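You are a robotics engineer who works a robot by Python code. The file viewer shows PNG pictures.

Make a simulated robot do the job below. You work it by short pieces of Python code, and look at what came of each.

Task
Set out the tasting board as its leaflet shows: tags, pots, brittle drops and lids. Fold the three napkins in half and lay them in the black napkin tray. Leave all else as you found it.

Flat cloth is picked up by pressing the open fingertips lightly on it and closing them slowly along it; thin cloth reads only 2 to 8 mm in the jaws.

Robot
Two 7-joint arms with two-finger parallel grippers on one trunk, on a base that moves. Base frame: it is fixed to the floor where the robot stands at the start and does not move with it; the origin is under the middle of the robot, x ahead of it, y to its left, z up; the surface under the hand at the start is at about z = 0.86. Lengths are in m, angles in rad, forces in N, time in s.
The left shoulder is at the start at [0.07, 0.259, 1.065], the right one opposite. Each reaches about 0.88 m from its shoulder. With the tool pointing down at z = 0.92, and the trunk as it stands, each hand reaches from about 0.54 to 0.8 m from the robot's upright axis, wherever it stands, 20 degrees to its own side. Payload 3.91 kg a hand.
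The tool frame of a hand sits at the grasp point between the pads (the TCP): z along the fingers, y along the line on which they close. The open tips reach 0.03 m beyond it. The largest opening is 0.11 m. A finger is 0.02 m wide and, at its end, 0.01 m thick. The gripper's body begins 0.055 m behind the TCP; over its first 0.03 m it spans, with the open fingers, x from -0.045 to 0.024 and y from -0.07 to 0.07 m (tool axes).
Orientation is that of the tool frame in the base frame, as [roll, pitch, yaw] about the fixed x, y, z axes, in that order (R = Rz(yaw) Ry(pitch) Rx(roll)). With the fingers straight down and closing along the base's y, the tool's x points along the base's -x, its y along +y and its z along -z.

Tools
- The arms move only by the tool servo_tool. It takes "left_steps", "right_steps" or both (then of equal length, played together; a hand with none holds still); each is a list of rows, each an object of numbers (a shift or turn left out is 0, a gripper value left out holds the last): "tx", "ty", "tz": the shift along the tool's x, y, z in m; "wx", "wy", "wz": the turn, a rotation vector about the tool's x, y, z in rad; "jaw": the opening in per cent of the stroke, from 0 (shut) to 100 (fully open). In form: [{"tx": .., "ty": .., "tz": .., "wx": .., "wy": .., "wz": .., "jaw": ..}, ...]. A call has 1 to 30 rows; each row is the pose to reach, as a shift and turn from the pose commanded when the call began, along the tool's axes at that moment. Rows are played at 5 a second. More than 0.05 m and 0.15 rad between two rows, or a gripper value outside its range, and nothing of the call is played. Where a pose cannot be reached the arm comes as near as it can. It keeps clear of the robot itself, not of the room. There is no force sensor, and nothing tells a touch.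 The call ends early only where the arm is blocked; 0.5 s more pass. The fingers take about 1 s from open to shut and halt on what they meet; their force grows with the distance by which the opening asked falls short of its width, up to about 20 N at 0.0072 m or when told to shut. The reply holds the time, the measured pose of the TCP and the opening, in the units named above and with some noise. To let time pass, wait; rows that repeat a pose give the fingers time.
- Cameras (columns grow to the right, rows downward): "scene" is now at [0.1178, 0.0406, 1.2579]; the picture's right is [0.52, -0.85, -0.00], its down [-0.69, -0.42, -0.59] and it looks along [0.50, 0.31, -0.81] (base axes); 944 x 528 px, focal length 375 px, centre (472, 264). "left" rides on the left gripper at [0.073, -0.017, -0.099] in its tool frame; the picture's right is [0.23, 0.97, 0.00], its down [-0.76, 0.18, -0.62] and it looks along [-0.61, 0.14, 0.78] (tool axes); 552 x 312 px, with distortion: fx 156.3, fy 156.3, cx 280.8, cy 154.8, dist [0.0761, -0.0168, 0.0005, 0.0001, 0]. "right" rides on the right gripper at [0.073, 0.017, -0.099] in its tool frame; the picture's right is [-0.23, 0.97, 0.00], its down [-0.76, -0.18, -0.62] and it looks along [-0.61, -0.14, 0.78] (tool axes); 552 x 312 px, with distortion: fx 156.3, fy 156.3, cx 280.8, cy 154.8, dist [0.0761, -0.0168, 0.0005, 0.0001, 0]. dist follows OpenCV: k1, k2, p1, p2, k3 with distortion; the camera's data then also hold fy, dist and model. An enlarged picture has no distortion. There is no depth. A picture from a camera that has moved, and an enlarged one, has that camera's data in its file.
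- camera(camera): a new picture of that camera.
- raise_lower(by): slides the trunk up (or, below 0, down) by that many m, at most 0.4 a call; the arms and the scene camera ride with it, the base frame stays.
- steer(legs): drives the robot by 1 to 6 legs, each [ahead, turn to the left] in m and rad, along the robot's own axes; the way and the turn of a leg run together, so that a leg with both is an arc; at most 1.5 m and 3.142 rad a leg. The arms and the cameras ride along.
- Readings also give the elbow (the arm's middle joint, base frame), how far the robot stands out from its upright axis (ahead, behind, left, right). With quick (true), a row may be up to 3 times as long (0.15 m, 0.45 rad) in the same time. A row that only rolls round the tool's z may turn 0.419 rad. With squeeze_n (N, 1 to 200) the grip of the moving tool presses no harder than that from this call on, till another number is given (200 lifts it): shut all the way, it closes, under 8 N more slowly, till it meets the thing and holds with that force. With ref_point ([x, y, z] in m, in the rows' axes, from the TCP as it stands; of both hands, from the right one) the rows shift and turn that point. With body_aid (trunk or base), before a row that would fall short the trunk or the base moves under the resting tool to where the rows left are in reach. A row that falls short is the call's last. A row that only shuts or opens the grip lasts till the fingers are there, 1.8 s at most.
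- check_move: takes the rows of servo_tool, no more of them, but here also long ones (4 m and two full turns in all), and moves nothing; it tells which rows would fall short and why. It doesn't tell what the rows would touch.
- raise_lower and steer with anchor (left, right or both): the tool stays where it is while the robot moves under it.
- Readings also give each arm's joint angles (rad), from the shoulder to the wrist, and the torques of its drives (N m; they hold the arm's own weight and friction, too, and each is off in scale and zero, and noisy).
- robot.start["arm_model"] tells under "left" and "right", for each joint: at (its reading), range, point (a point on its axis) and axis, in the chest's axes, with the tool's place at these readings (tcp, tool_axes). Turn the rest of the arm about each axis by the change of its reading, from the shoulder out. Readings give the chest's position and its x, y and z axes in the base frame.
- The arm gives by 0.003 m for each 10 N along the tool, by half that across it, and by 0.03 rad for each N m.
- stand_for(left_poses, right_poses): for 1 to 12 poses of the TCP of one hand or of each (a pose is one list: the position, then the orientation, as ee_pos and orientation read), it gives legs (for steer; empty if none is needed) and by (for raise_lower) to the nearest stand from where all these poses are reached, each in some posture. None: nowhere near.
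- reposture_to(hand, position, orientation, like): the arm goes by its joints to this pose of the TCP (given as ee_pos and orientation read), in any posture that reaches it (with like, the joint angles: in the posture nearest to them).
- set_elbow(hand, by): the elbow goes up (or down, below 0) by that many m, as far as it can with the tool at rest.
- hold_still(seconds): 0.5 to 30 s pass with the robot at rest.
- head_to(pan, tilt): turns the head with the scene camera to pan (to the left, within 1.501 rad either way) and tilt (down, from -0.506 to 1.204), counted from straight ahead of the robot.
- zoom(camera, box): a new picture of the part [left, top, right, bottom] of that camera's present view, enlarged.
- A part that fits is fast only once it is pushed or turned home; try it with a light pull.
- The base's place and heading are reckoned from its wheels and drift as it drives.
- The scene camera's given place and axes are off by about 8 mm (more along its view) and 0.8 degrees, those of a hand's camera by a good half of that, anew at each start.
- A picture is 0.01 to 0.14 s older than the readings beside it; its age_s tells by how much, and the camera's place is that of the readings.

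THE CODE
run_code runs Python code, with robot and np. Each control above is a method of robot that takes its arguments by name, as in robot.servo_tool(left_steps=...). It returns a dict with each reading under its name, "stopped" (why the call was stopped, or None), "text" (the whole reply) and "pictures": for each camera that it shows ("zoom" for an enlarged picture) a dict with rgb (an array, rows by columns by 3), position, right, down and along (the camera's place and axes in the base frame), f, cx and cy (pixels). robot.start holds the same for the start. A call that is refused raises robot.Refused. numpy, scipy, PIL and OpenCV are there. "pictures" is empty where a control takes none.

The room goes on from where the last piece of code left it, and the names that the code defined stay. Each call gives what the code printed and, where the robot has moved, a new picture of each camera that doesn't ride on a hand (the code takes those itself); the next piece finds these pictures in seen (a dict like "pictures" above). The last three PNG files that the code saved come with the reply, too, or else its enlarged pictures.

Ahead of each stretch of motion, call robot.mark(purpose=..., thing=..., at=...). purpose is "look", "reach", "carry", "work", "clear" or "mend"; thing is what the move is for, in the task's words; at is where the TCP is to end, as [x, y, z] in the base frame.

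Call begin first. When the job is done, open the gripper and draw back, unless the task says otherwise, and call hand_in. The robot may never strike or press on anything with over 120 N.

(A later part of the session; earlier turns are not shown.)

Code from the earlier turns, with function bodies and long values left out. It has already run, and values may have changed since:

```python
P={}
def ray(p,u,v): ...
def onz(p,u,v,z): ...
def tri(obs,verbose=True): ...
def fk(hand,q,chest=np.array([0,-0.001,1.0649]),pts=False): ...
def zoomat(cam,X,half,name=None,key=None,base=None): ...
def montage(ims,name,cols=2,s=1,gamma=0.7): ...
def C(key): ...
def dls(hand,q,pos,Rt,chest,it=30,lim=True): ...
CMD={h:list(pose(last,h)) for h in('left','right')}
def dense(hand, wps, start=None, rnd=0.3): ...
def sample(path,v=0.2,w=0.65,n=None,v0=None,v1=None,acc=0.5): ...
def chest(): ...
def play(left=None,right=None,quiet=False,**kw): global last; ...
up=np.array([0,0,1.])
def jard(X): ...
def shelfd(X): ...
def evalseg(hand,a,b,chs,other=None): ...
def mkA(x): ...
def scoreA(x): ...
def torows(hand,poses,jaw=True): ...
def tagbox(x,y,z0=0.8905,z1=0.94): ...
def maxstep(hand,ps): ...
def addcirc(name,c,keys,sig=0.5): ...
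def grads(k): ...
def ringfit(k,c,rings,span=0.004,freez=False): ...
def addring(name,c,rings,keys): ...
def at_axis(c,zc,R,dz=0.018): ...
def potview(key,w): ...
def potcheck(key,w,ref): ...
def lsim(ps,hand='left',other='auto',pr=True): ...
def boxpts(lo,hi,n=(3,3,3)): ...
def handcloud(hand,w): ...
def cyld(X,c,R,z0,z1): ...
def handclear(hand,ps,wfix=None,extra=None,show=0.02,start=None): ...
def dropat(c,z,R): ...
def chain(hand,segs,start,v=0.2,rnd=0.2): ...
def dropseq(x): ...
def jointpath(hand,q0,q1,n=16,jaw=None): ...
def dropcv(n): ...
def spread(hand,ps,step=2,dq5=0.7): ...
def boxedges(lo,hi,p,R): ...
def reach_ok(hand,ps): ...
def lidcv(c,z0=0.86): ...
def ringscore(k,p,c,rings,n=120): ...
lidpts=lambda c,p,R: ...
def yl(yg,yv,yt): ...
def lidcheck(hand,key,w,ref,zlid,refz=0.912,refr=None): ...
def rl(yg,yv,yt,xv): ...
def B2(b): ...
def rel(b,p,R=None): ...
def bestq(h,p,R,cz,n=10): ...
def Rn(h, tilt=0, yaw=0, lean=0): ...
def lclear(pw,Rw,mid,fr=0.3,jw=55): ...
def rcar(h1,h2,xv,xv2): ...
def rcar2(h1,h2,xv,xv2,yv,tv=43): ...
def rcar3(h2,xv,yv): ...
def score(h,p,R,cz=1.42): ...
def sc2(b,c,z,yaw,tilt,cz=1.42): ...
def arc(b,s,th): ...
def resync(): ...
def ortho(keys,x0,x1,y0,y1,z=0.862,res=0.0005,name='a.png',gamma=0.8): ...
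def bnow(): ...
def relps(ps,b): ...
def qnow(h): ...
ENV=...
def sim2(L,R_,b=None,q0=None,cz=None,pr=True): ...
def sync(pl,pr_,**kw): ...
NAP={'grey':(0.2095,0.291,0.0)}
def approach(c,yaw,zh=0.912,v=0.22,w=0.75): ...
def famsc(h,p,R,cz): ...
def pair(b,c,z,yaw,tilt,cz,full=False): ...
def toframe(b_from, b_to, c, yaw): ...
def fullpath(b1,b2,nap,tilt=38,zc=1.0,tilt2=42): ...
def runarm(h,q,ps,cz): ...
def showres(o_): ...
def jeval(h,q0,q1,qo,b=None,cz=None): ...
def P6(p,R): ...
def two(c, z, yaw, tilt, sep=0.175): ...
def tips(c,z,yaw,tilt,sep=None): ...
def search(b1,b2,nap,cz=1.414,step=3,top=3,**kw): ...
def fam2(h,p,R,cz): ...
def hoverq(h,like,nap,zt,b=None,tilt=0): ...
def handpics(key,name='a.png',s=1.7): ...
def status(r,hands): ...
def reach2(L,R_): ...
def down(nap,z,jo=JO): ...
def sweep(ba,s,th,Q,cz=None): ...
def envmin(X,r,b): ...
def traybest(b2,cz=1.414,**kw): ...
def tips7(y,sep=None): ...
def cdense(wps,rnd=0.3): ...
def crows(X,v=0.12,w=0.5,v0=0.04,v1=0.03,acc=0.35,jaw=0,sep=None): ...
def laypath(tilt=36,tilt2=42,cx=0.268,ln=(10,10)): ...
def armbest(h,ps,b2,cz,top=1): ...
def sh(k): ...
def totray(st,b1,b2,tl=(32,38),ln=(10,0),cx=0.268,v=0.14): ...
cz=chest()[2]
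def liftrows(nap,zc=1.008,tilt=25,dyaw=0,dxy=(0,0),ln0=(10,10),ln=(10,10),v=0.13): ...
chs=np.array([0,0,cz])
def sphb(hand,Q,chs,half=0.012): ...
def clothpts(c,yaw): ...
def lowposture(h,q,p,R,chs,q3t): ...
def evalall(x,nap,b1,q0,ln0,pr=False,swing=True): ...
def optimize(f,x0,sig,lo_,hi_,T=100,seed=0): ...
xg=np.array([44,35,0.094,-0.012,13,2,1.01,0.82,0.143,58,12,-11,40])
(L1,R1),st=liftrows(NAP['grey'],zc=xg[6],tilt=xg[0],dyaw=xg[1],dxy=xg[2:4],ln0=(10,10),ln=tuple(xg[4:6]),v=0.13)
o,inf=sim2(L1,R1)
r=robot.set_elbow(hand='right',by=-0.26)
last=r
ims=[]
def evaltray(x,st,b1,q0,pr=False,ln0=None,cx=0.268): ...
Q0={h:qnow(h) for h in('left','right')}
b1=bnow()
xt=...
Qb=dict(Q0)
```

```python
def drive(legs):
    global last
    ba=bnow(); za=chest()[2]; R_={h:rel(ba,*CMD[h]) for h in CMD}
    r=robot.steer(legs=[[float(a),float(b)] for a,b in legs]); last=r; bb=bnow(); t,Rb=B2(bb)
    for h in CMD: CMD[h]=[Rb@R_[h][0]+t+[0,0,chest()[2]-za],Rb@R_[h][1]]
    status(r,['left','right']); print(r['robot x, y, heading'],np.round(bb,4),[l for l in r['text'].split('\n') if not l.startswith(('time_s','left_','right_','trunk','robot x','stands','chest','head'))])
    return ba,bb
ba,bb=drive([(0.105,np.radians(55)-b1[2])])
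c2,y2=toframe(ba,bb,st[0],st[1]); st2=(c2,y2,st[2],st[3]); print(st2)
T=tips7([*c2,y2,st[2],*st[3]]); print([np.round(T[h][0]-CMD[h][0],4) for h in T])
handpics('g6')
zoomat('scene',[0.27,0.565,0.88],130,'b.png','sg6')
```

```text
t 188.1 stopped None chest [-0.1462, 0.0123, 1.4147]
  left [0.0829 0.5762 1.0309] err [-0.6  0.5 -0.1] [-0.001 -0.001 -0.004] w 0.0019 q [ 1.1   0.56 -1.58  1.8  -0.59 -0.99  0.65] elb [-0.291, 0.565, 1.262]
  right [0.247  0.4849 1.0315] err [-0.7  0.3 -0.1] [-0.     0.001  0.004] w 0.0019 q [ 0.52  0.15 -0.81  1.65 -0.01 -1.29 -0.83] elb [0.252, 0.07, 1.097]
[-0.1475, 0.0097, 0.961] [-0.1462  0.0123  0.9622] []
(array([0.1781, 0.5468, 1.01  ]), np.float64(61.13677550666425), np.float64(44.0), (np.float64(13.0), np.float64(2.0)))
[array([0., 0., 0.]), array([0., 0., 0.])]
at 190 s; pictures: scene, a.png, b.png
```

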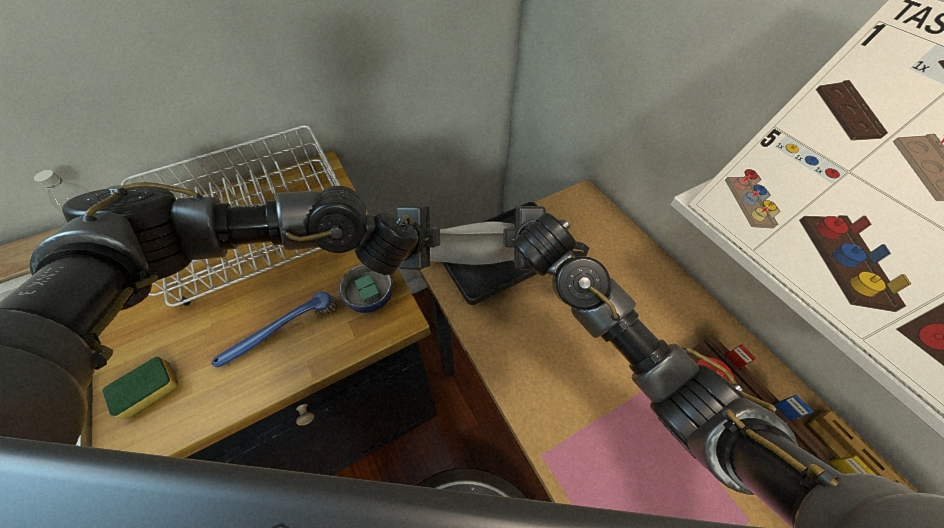

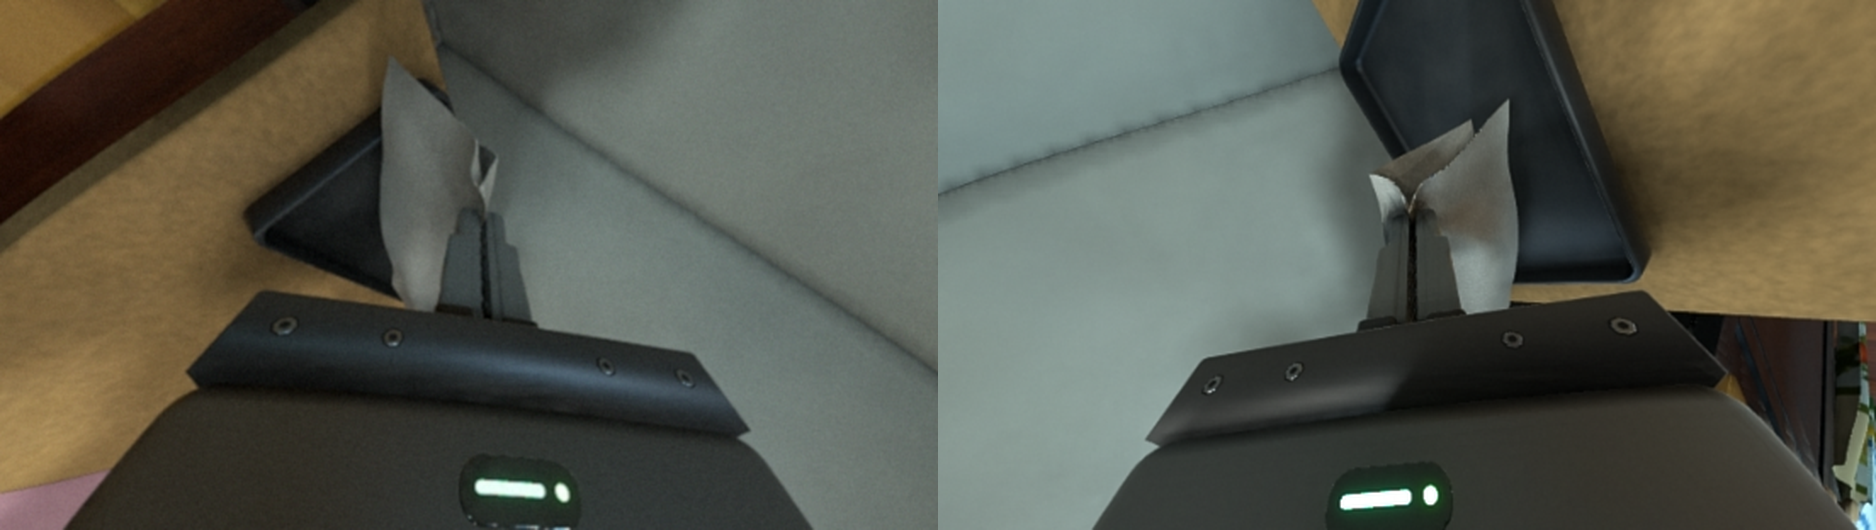

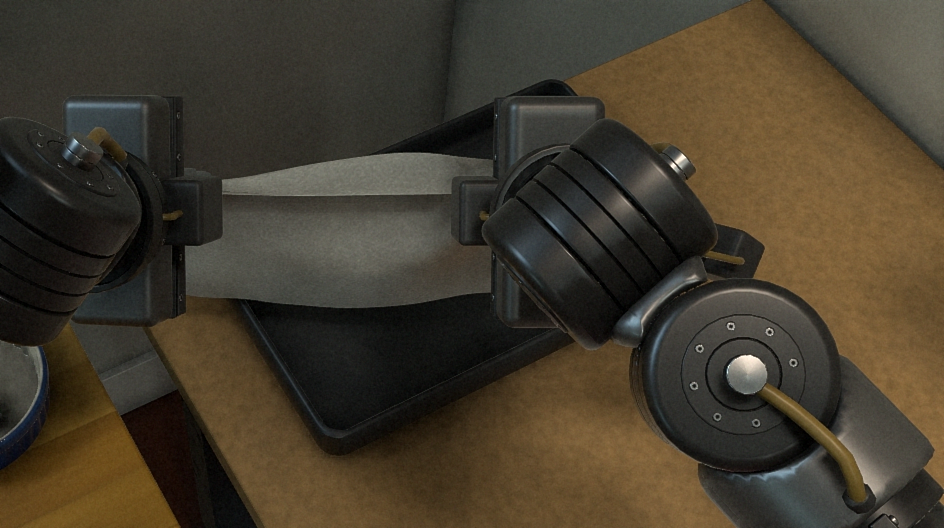

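```python
P['sg6full']=seen['scene']
ortho(['sg6','Lg6','Rg6'],0.09,0.45,0.43,0.70,z=0.884,name='a.png',gamma=0.55)
cs=C('sg6full'); print('shelf corner',np.round(onz(cs,674,197,1.19),3))
print([round(float(v),3) for v in tri([C('sg3full'),cs],[(488,122),(674,197)])[0]] if False else '')
```

```text
shelf corner [0.413 0.334 1.19 ]
at 190 s; pictures: a.png
```

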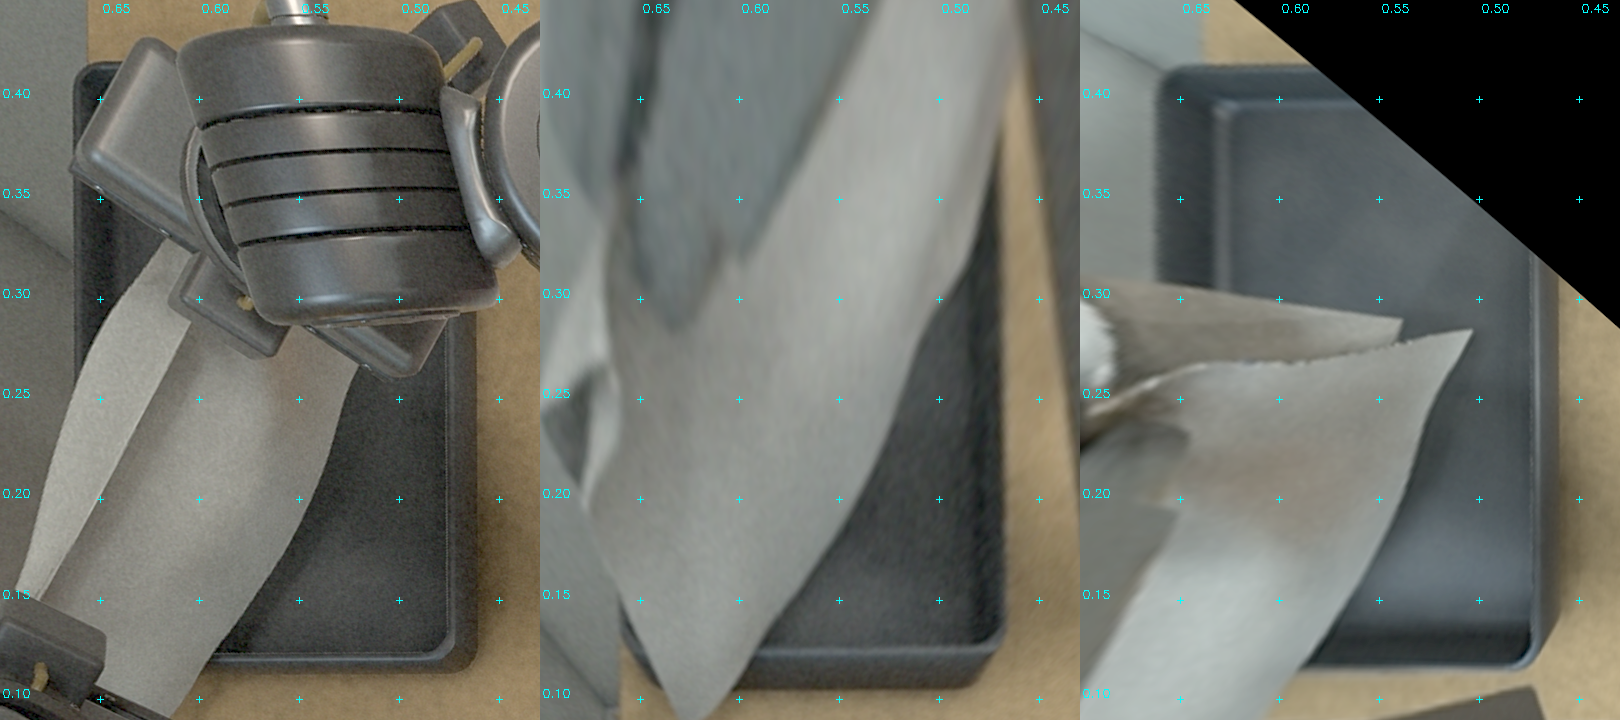

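```python
def crframe(st_):
    yw=np.radians(st_[1]); u=np.array([-np.sin(yw),np.cos(yw),0]); n=np.array([np.cos(yw),np.sin(yw),0]); return np.array(st_[0]),u,n
def onplane(p,uv,o,nrm_):
    d=ray(p,*uv); c=np.array(p['position']); return c+d*((o-c)@nrm_)/(d@nrm_)
o_,u_,n_=crframe(st2)
for k,sg,pts in(('Lg6',1,((389/1.7,57/1.7),(497/1.7,158/1.7),(476/1.7,140/1.7))),('Rg6',-1,(((1509-938)/1.7,99/1.7),((1472-938)/1.7,121/1.7),((1369-938)/1.7,175/1.7)))):
    for uv in pts:
        out=[]
        for e in (0.115,0.125):
            X=onplane(C(k),uv,o_+sg*e*u_,u_)-o_; out.append(np.round([X@n_,X[2]],3).tolist())
        d=ray(C(k),*uv); cpos=C(k)['position']; X=cpos+d*((o_[2]-0.11-cpos[2])/d[2])-o_
        print(k,out,'at z-0.11: u %.3f n %.3f'%(X@u_,X@n_))
for uv in ((200,297),(370,307),(480,293)):
    X=onz(C('sg6'),*uv,o_[2]-0.108)-o_; print('scene bottom edge u %.3f n %.3f'%(X@u_,X@n_))
```

```text
Lg6 [[0.033, -0.143], [0.018, -0.117]] at z-0.11: u 0.127 n 0.014
Lg6 [[0.026, -0.019], [0.011, -0.009]] at z-0.11: u 0.031 n 0.147
Lg6 [[0.026, -0.038], [0.011, -0.025]] at z-0.11: u 0.060 n 0.105
Rg6 [[0.013, -0.125], [-0.008, -0.086]] at z-0.11: u -0.119 n 0.005
Rg6 [[0.017, -0.083], [-0.005, -0.053]] at z-0.11: u -0.106 n 0.036
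Rg6 [[0.029, -0.001], [0.005, 0.014]] at z-0.11: u -0.043 n 0.202
scene bottom edge u 0.098 n 0.004
scene bottom edge u -0.011 n -0.004
scene bottom edge u -0.082 n 0.007
at 190 s; pictures: none, as the robot has not moved
```

```python
CX=0.269
def layrows(start,ln,zf=0.864,tl=(41,39),yf=0.522,ytop=0.642,cx=None,yaw=90,hover=True,v=0.09):
    cx=CX if cx is None else cx
    W=[start,([cx,ytop-0.004,zf+0.118],yaw,tl[0],ln),([cx,ytop-0.036,zf+0.094],yaw,tl[0],ln),([cx,yf,zf+0.011],yaw,tl[1],ln)]
    return crows(cdense(W,rnd=0.35),v=v,v0=0.04,v1=0.025)
for ln in ((13,-12),(13,-8),(13,-4)):
    hov=([CX,0.640,1.003],90,41,ln)
    La,Ra=crows(cdense([st2,hov]),v=0.13); Lb,Rb_=layrows(hov,ln)
    print(ln); o,inf=sim2(La+Lb,Ra+Rb_)
    X,r=sphb('right',o['right'],chs)[2:]; t,Rb=B2(bnow()); d=(shelfd(X@Rb.T+t)-r); print('   shelf by row',np.round(d.min(1),3), d.min(0).argmin()); print(np.round(o['right'][len(La)],2))
```

```text
(13, -12)
left ok 19 m 0.23(j2) body 0.223 {'lcounter': 0.052, 'bowl': 0.073} jump 0.11 [ 0.91  0.02 -1.59  1.11 -0.62 -1.2   1.04]
right ok 19 m 0.17(j2) body 0.205 {'shelf': 0.029} jump 0.16 [ 0.6   0.15 -0.66  1.01 -0.27 -0.71 -1.17]
   arms apart 0.080
   shelf by row [0.071 0.073 0.073 0.065 0.053 0.045 0.041 0.04  0.042 0.041 0.035 0.03  0.029 0.029 0.033 0.038 0.043 0.047 0.05  0.052] 8
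[ 0.92 -0.04 -0.59  0.72 -0.35 -0.77 -1.18]
(13, -8)
left ok 19 m 0.23(j2) body 0.223 {'lcounter': 0.052, 'bowl': 0.073} jump 0.11 [ 0.91  0.02 -1.59  1.11 -0.62 -1.2   1.04]
right ok 19 m 0.16(j2) body 0.205 {'shelf': 0.02} jump 0.17 [ 0.6   0.14 -0.55  0.98 -0.38 -0.68 -1.21]
   arms apart 0.091
   shelf by row [0.071 0.074 0.074 0.062 0.048 0.038 0.034 0.033 0.035 0.034 0.027 0.022 0.02  0.02  0.025 0.031 0.037 0.042 0.047 0.049] 8
[ 0.94 -0.04 -0.5   0.67 -0.42 -0.74 -1.22]
(13, -4)
left ok 19 m 0.23(j2) body 0.223 {'lcounter': 0.052, 'bowl': 0.073} jump 0.11 [ 0.91  0.02 -1.59  1.11 -0.62 -1.2   1.04]
right ok 19 m 0.15(j2) body 0.205 {'shelf': 0.012} jump 0.19 [ 0.61  0.12 -0.45  0.92 -0.48 -0.66 -1.25]
   arms apart 0.098
   shelf by row [0.071 0.076 0.074 0.059 0.043 0.031 0.027 0.026 0.029 0.028 0.02  0.014 0.011 0.012 0.017 0.024 0.03  0.037 0.042 0.044] 8
[ 0.97 -0.05 -0.41  0.59 -0.5  -0.7  -1.27]
at 190 s; pictures: none, as the robot has not moved
```

```python
ENV['shelf']=lambda X:shelfd(X+[0.004,-0.005,0])
LN=(13,-12); hov=([CX,0.640,1.003],90,41,LN)
La,Ra=crows(cdense([st2,hov]),v=0.12); assert reach2(La,Ra)
robot.mark(purpose='carry',thing='grey napkin',at=[float(v) for v in La[-1][0]])
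play(left=La,right=Ra)
handpics('g7')
zoomat('scene',[0.27,0.6,0.92],120,'b.png','sg7')
Lb,Rb_=layrows(hov,LN); sim2(Lb,Rb_);
```

```text
t 191.9 stopped None chest [-0.1462, 0.0129, 1.4147]
  left [0.1718 0.6211 1.0245] err [-0.5  0.3 -0.6] [-0.     0.005 -0.005] w 0.0019 q [ 1.06  0.14 -1.28  1.19 -0.91 -1.19  0.95] elb [-0.15, 0.507, 1.236]
  right [0.3512 0.6218 1.0247] err [-1.6  1.1 -0.4] [0.001 0.002 0.005] w 0.0019 q [ 0.92 -0.03 -0.61  0.72 -0.36 -0.76 -1.16] elb [0.263, 0.199, 1.208]
left ok 11 m 0.23(j2) body 0.222 {'lcounter': 0.052, 'bowl': 0.079} jump 0.06 [ 0.9   0.02 -1.58  1.12 -0.6  -1.21  1.01]
right ok 11 m 0.17(j2) body 0.238 {'shelf': 0.024} jump 0.08 [ 0.6   0.16 -0.68  1.01 -0.28 -0.71 -1.15]
   arms apart 0.079
at 193 s; pictures: scene, a.png, b.png
```

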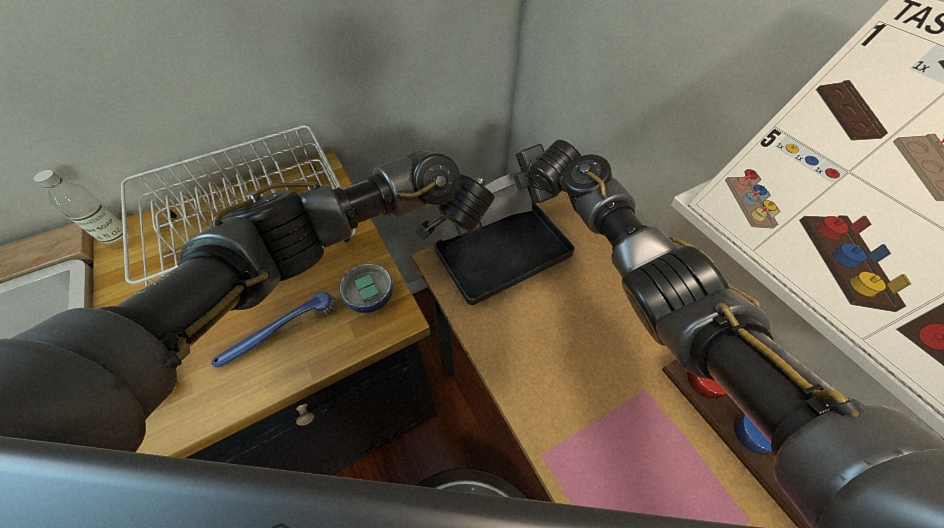

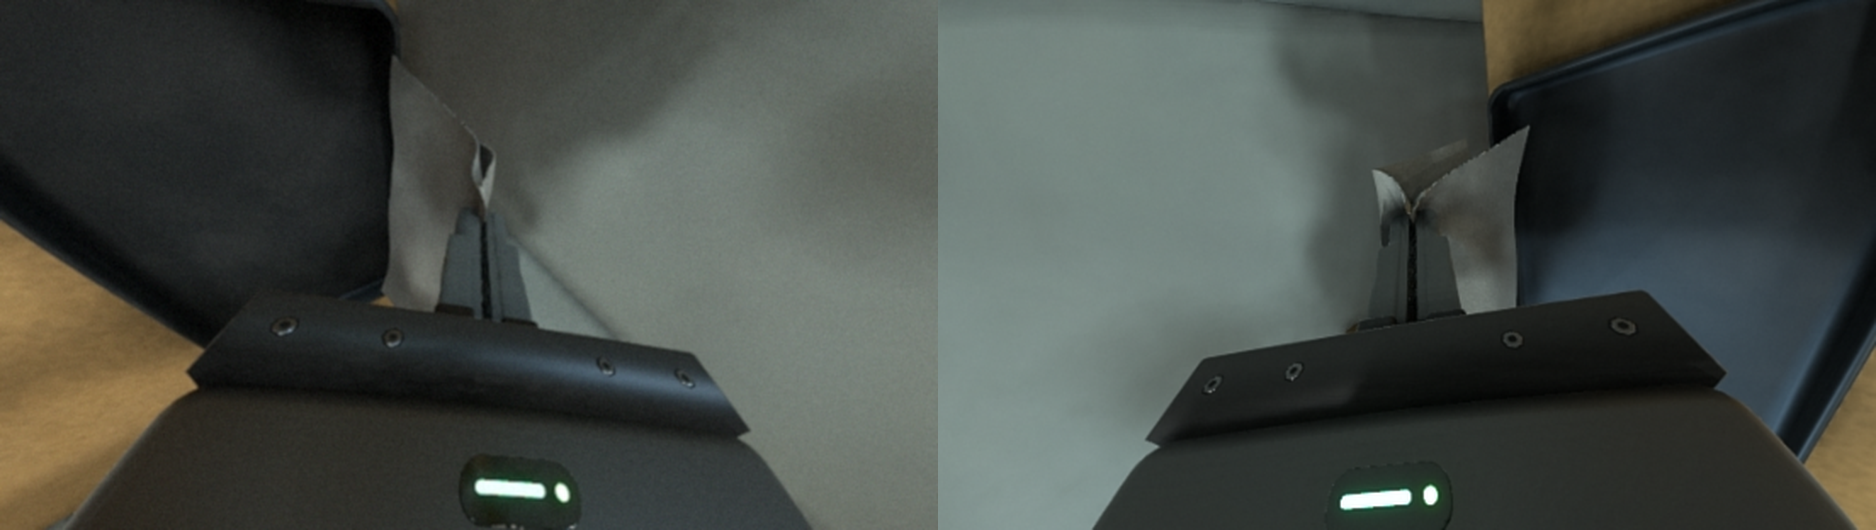

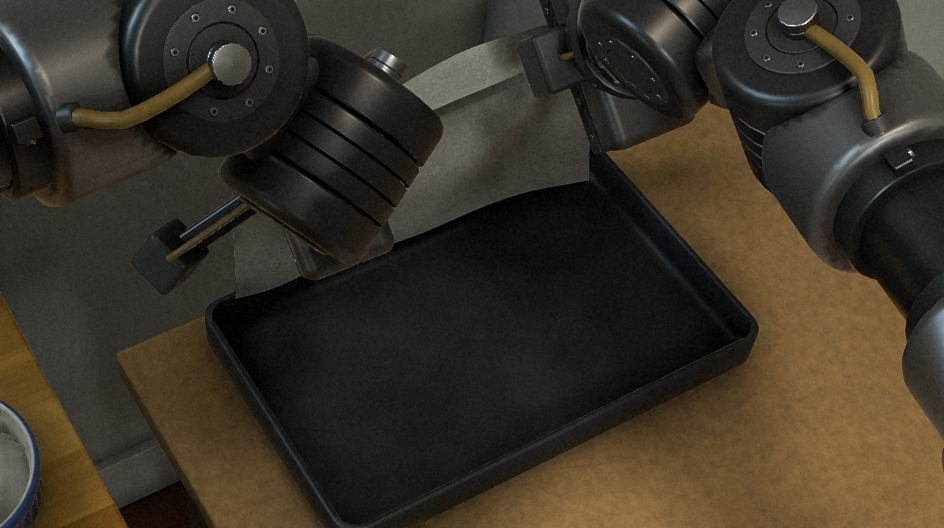

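```python
def tri2(obs):
    A=np.zeros((3,3)); b=np.zeros(3)
    for k,uv in obs:
        p=C(k); d=ray(p,*uv); d=d/np.linalg.norm(d); M=np.eye(3)-np.outer(d,d); A+=M; b+=M@np.array(p['position'])
    return np.linalg.solve(A,b)
print('near layer, left corner',tri2([('sg7',(236,298)),('Lg7',(391/1.7,54/1.7))]))
print('near layer, right corner',tri2([('sg7',(588,181)),('Rg7',((1529-938)/1.7,126/1.7)),('Lg7',(384/1.7,291/1.7))]))
print('far layer right corner',[np.round(onplane(C('Rg7'),((1466-938)/1.7,141/1.7),np.array([x,0,0]),np.array([1.,0,0])),3) for x in(0.375,0.39)])
ortho(['sg7','Lg7','Rg7'],0.09,0.45,0.43,0.70,z=0.884,name='a.png',gamma=0.55)
```

```text
near layer, left corner [0.1389 0.6472 0.8978]
near layer, right corner [0.3872 0.6254 0.8964]
far layer right corner [array([0.375, 0.758, 0.774]), array([0.39 , 0.643, 0.942])]
at 193 s; pictures: a.png
```

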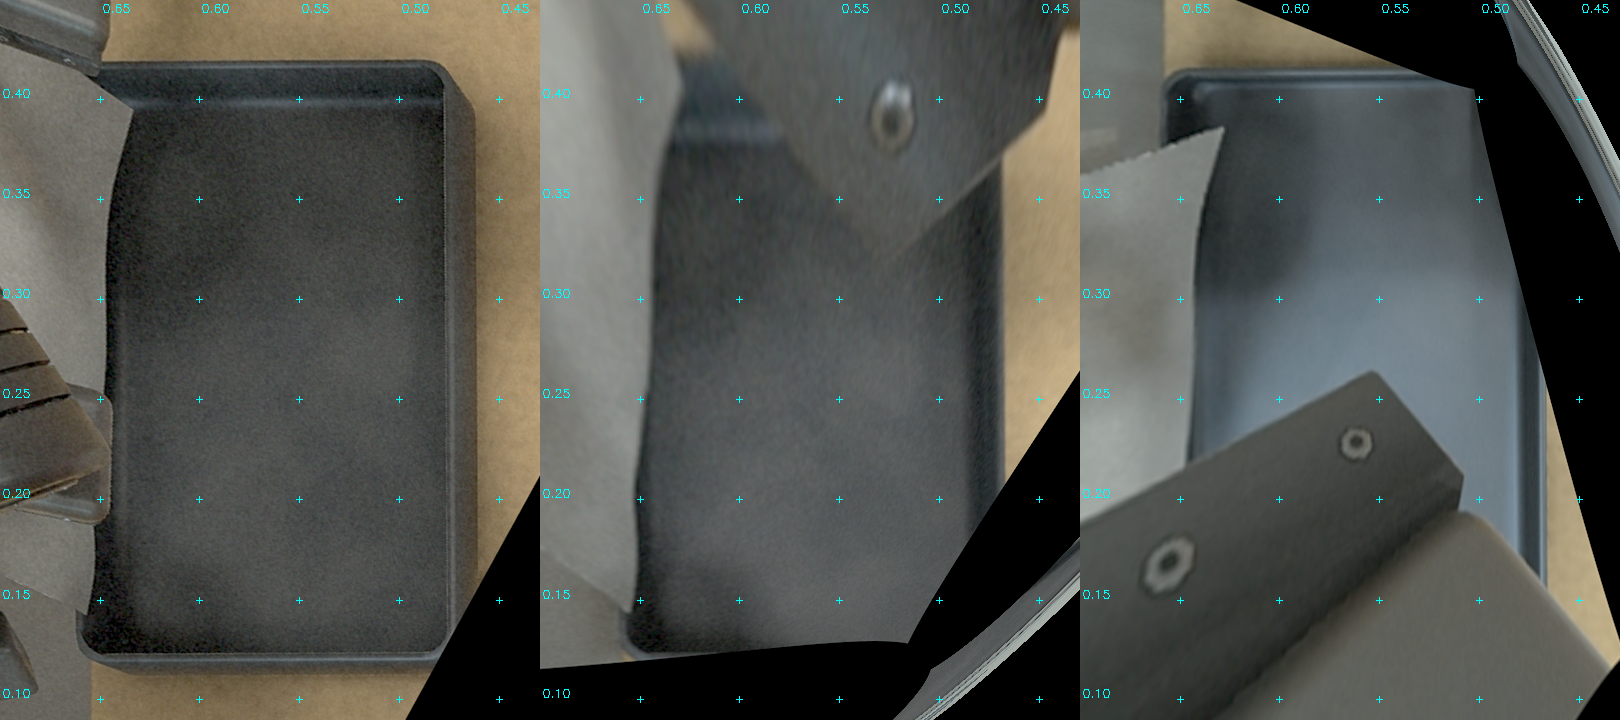

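```python
CX=0.272
def layrows(start,ln,zf=0.864,tl=(41,39),yf=0.521,ytop=0.654,cx=None,yaw=90,v=0.085):
    cx=CX if cx is None else cx
    W=[start,([cx,ytop,zf+0.112],yaw,tl[0],ln),([cx,ytop-0.042,zf+0.093],yaw,tl[0],ln),([cx,yf,zf+0.011],yaw,tl[1],ln)]
    return crows(cdense(W,rnd=0.35),v=v,v0=0.04,v1=0.025)
Lb,Rb_=layrows(hov,LN); o,inf=sim2(Lb,Rb_)
assert inf['ok'] and inf['right']['env']>0.018 and reach2(Lb,Rb_)
robot.mark(purpose='carry',thing='grey napkin',at=[float(v) for v in Lb[-1][0]])
play(left=Lb,right=Rb_)
handpics('g8')
zoomat('scene',[0.27,0.565,0.88],110,'b.png','sg8')
```

```text
left ok 13 m 0.22(j2) body 0.222 {'lcounter': 0.055, 'bowl': 0.08} jump 0.07 [ 0.9   0.01 -1.58  1.11 -0.59 -1.21  1.  ]
right ok 13 m 0.11(j2) body 0.239 {'shelf': 0.024} jump 0.14 [ 0.6   0.16 -0.68  1.01 -0.28 -0.7  -1.15]
   arms apart 0.079
t 195.7 stopped None chest [-0.1463, 0.0125, 1.4146]
  left [0.1741 0.5023 0.8978] err [-1.2 -0.3  0.1] [ 0.004 -0.001 -0.007] w 0.0019 q [ 0.9   0.02 -1.59  1.12 -0.59 -1.21  1.  ] elb [-0.131, 0.448, 1.179]
  right [0.3542 0.5027 0.898 ] err [-1.6  0.2  0.2] [ 0.005 -0.002  0.007] w 0.0022 q [ 0.6   0.16 -0.66  1.01 -0.28 -0.7  -1.18] elb [0.272, 0.088, 1.117]
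at 196 s; pictures: scene, a.png, b.png
```

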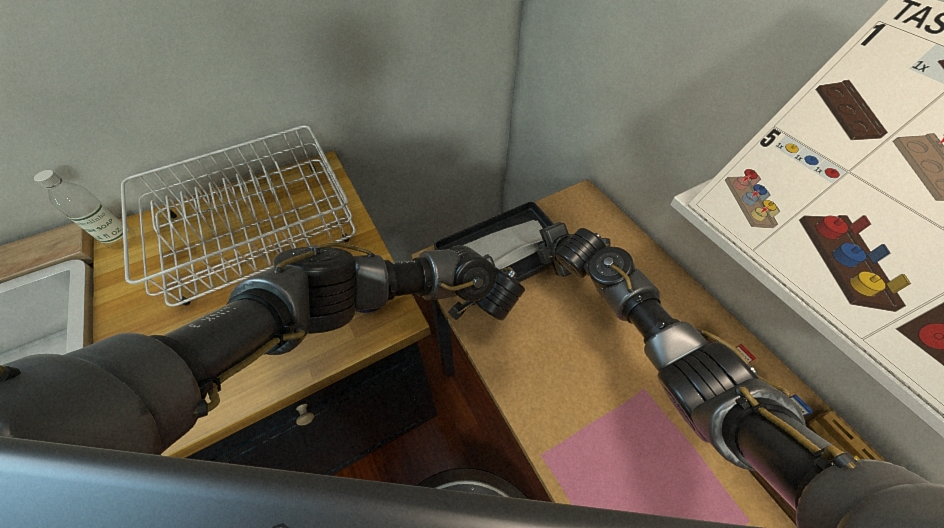

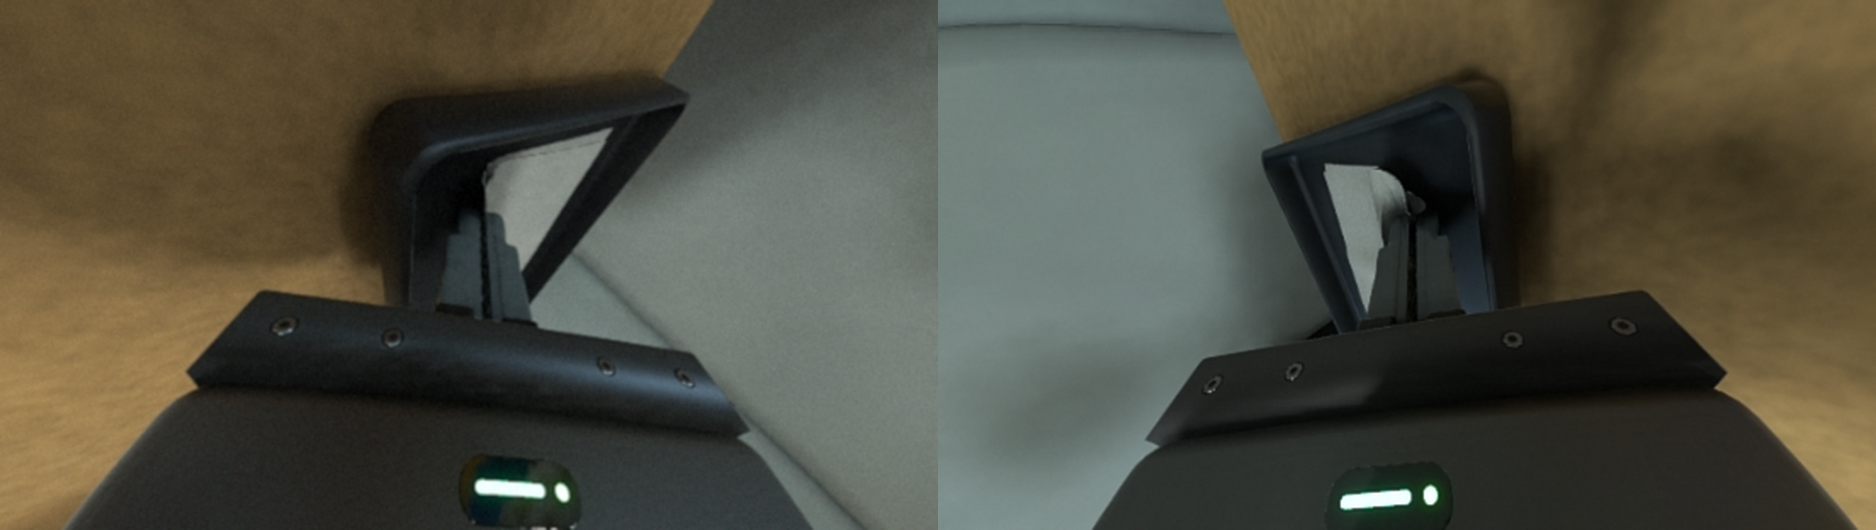

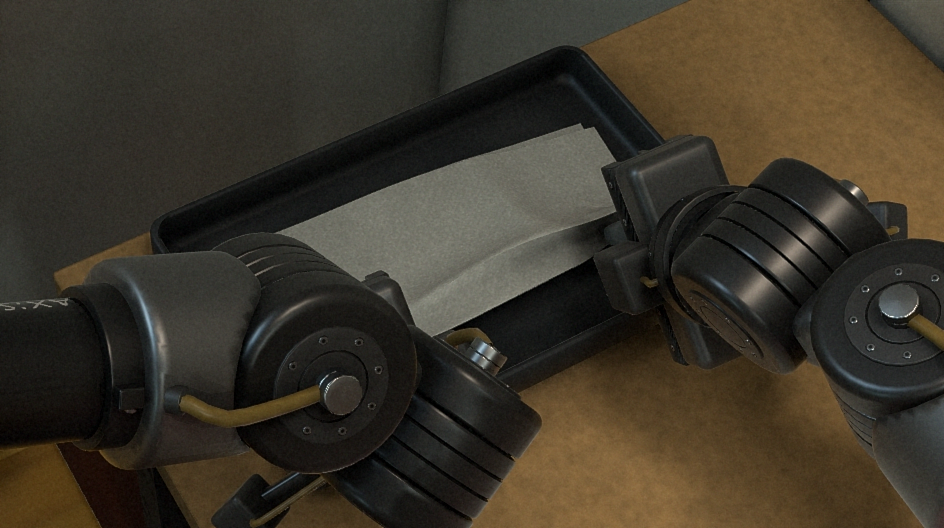

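```python
ortho(['sg8','Lg8','Rg8'],0.09,0.45,0.43,0.70,z=0.868,name='a.png',gamma=0.6)
ims=[]
for h in('left','right'):
    zoomat(h,CMD[h][0]+CMD[h][1][:,2]*0.035,90,key=h[0].upper()+'g9'); ims.append(P[h[0].upper()+'g9']['rgb'])
montage(ims,'b.png',s=1.7,gamma=0.6)
```

```text
at 196 s; pictures: a.png, b.png
```

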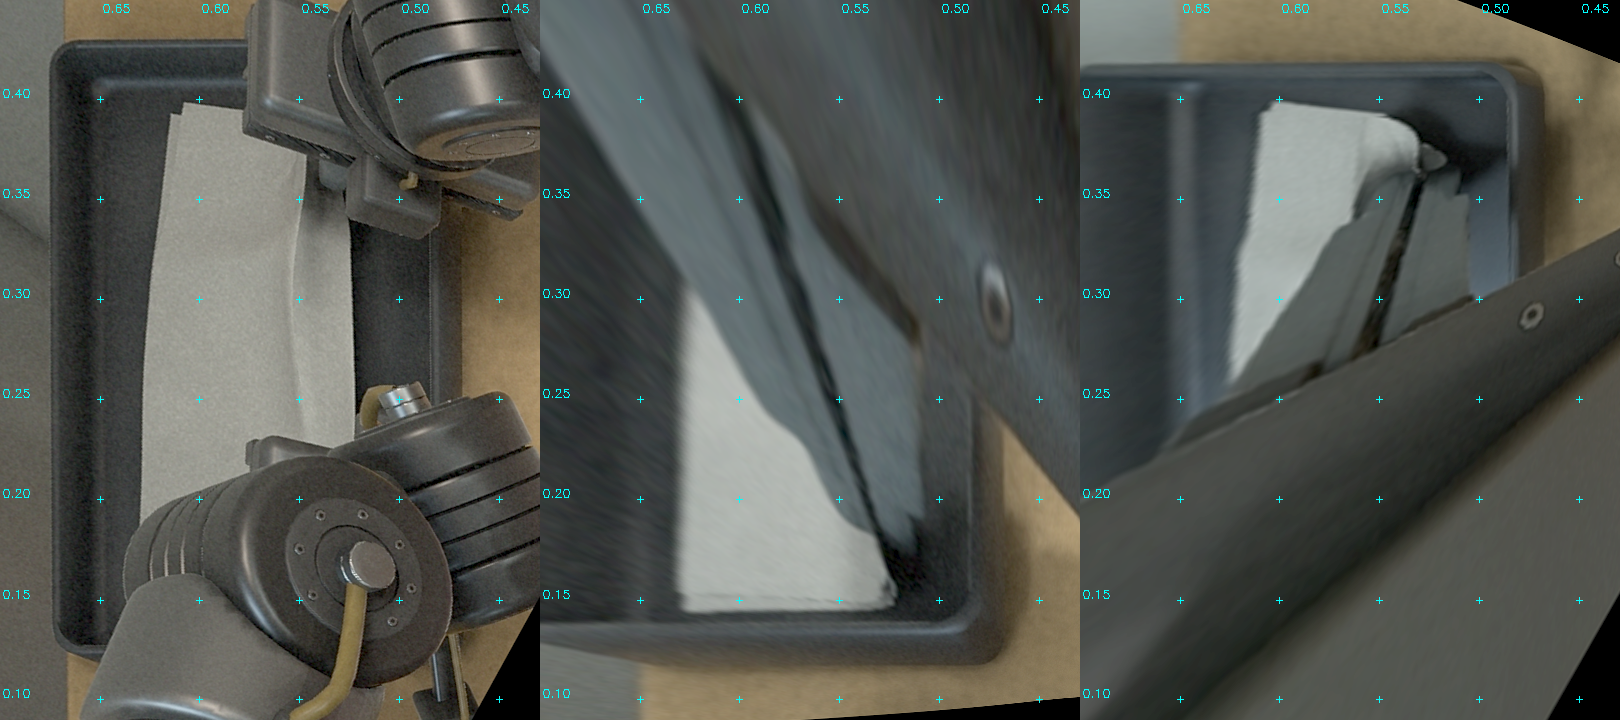

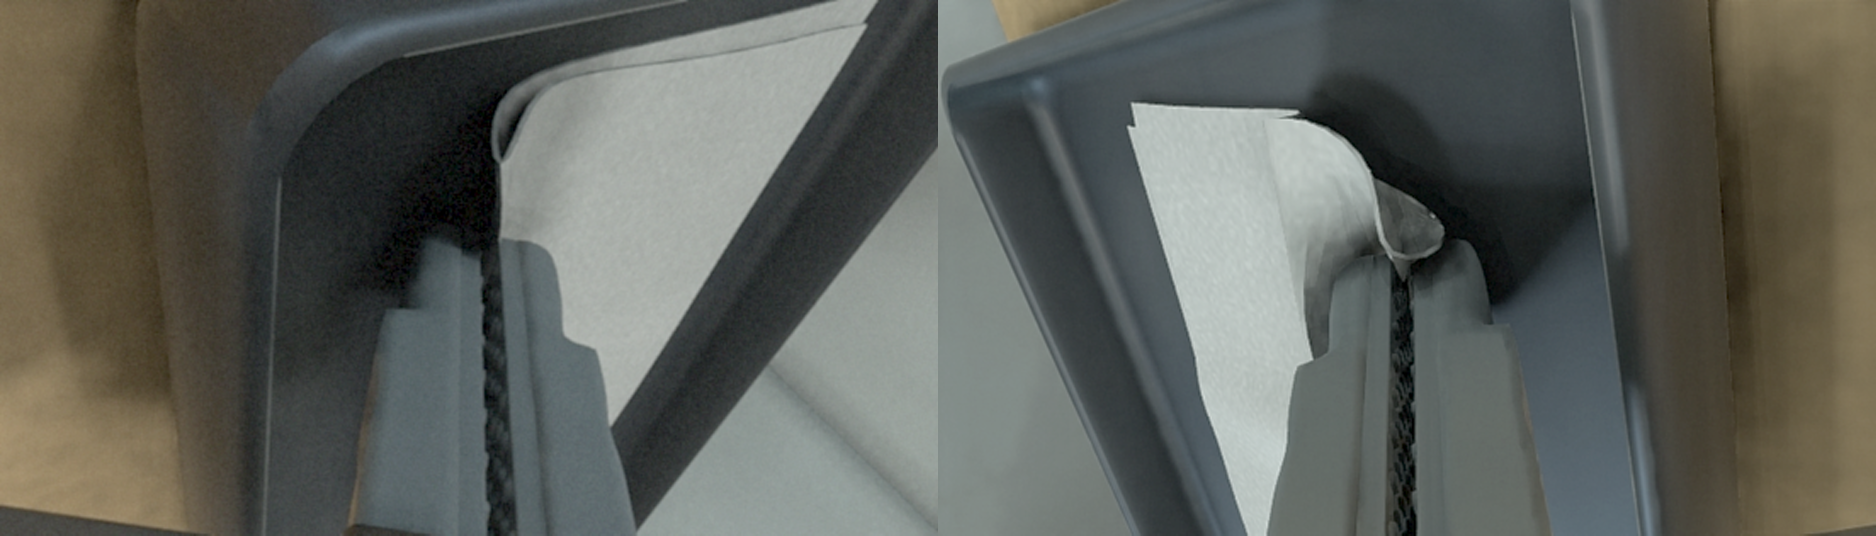

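```python
def release(y7,jaw=16,back=0.04):
    y=np.array(y7,float); T=tips7(y); out={}
    for h in T:
        p,R=T[h]; z=R[:,2]
        a=[(p+0.003*up,R,jaw)]
        b=sample(dense(h,[(p+0.004*up-0.015*z,R,jaw),(p+0.018*up-back*z,R,jaw+6)],start=a[-1]),v=0.07,n=5)
        out[h]=a+b
    return out['left'],out['right']
yend=[CX,0.521,0.875,90,39,*LN]
Lc,Rc=release(yend); o,inf=sim2(Lc,Rc); assert inf['ok'] and reach2(Lc,Rc)
robot.mark(purpose='clear',thing='grey napkin',at=[float(v) for v in Lc[-1][0]])
play(left=Lc[:1],right=Rc[:1],quiet=True); play(left=Lc[1:],right=Rc[1:])
handpics('g10')
zoomat('scene',[0.27,0.565,0.88],110,'b.png','sg10')
ortho(['sg10','Lg10','Rg10'],0.09,0.45,0.43,0.70,z=0.868,name='c.png',gamma=0.6)
```

```text
left ok 6 m 0.23(j2) body 0.215 {'lcounter': 0.054} jump 0.05 [ 0.83  0.05 -1.35  1.32 -0.8  -1.43  1.02]
right ok 6 m 0.37(j2) body 0.235 {'shelf': 0.039} jump 0.07 [ 0.53  0.22 -0.58  1.3  -0.4  -0.9  -1.09]
   arms apart 0.080
t 198.8 stopped None chest [-0.1463, 0.0129, 1.4147]
  left [0.1651 0.4783 0.9462] err [-1.2  0.2  0.2] [-0.006  0.002 -0.006] w 0.0241 q [ 0.83  0.05 -1.35  1.33 -0.83 -1.42  1.05] elb [-0.148, 0.447, 1.165]
  right [0.3464 0.4786 0.9456] err [-1.   0.7 -0.6] [-0.002  0.001  0.006] w 0.0241 q [ 0.53  0.22 -0.59  1.3  -0.41 -0.9  -1.08] elb [0.283, 0.057, 1.107]
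at 199 s; pictures: scene, a.png, b.png, c.png
```

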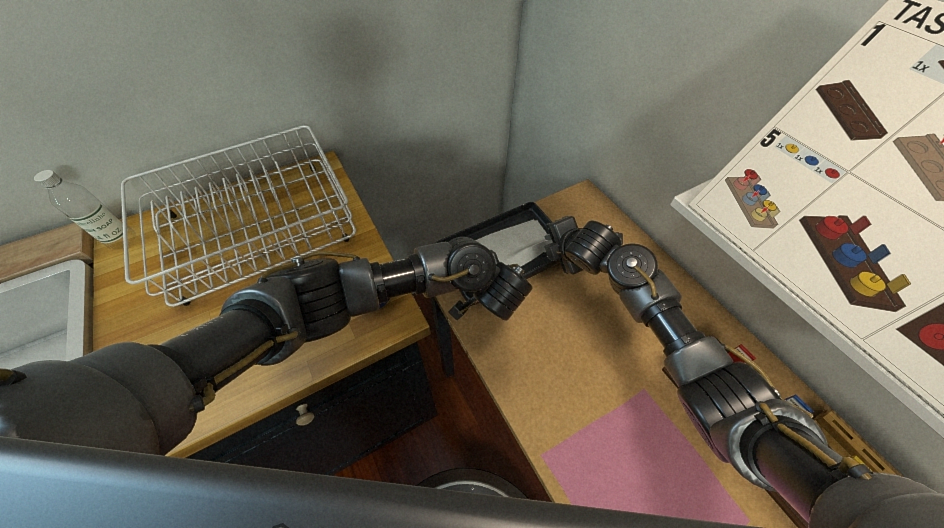

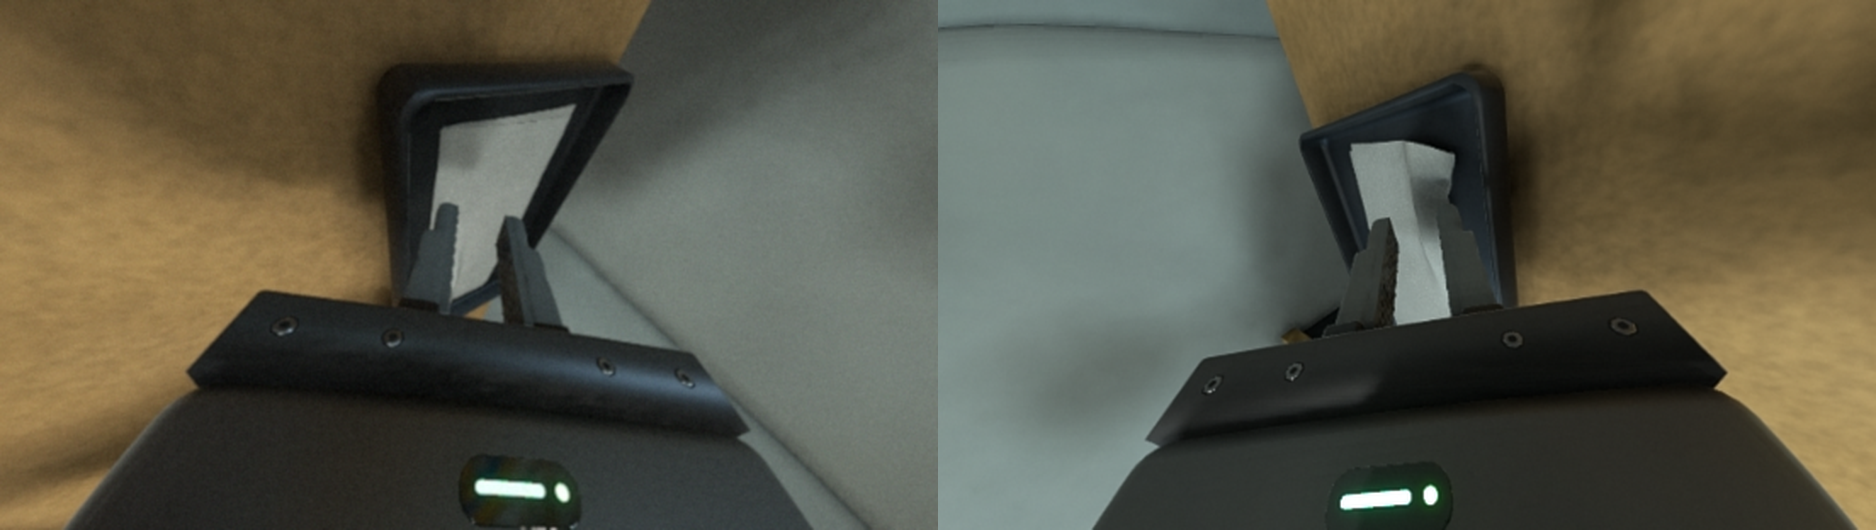

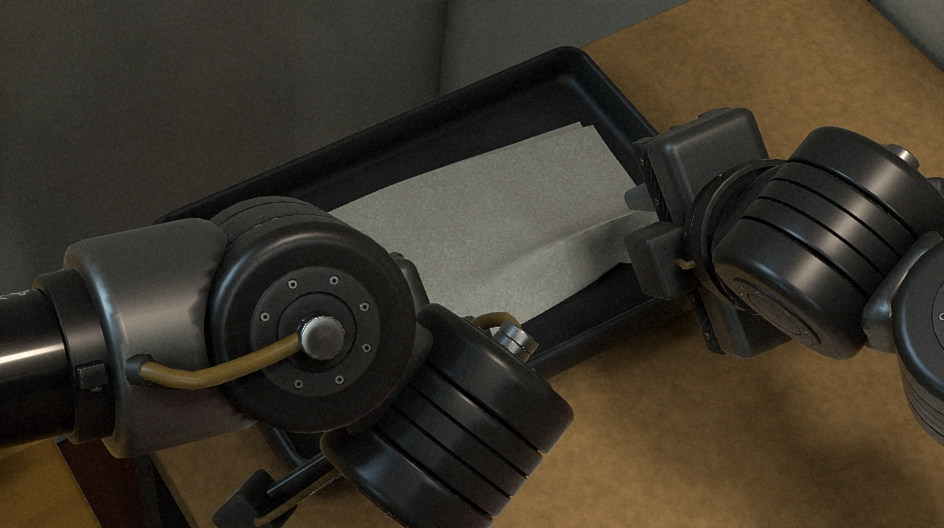

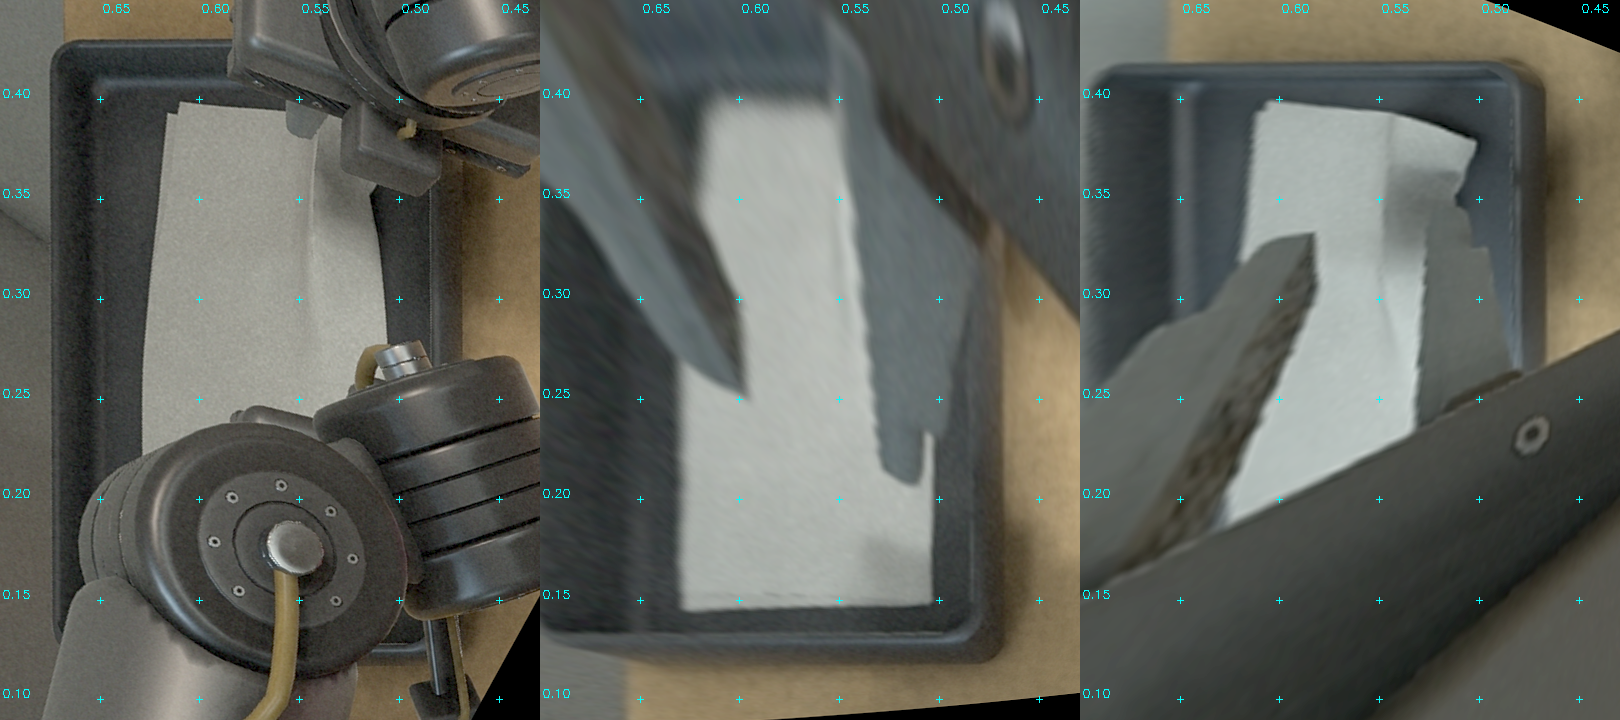

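```python
zoomat('right',[0.375,0.535,0.87],60,key='Rg11'); zoomat('left',[0.33,0.535,0.87],50,key='Lg11')
montage([P['Lg11']['rgb'],P['Rg11']['rgb']],'a.png',s=1.7,gamma=0.8)
zoomat('scene',[0.34,0.55,0.87],45,'b.png','sg11')
```

```text
at 199 s; pictures: a.png, b.png
```

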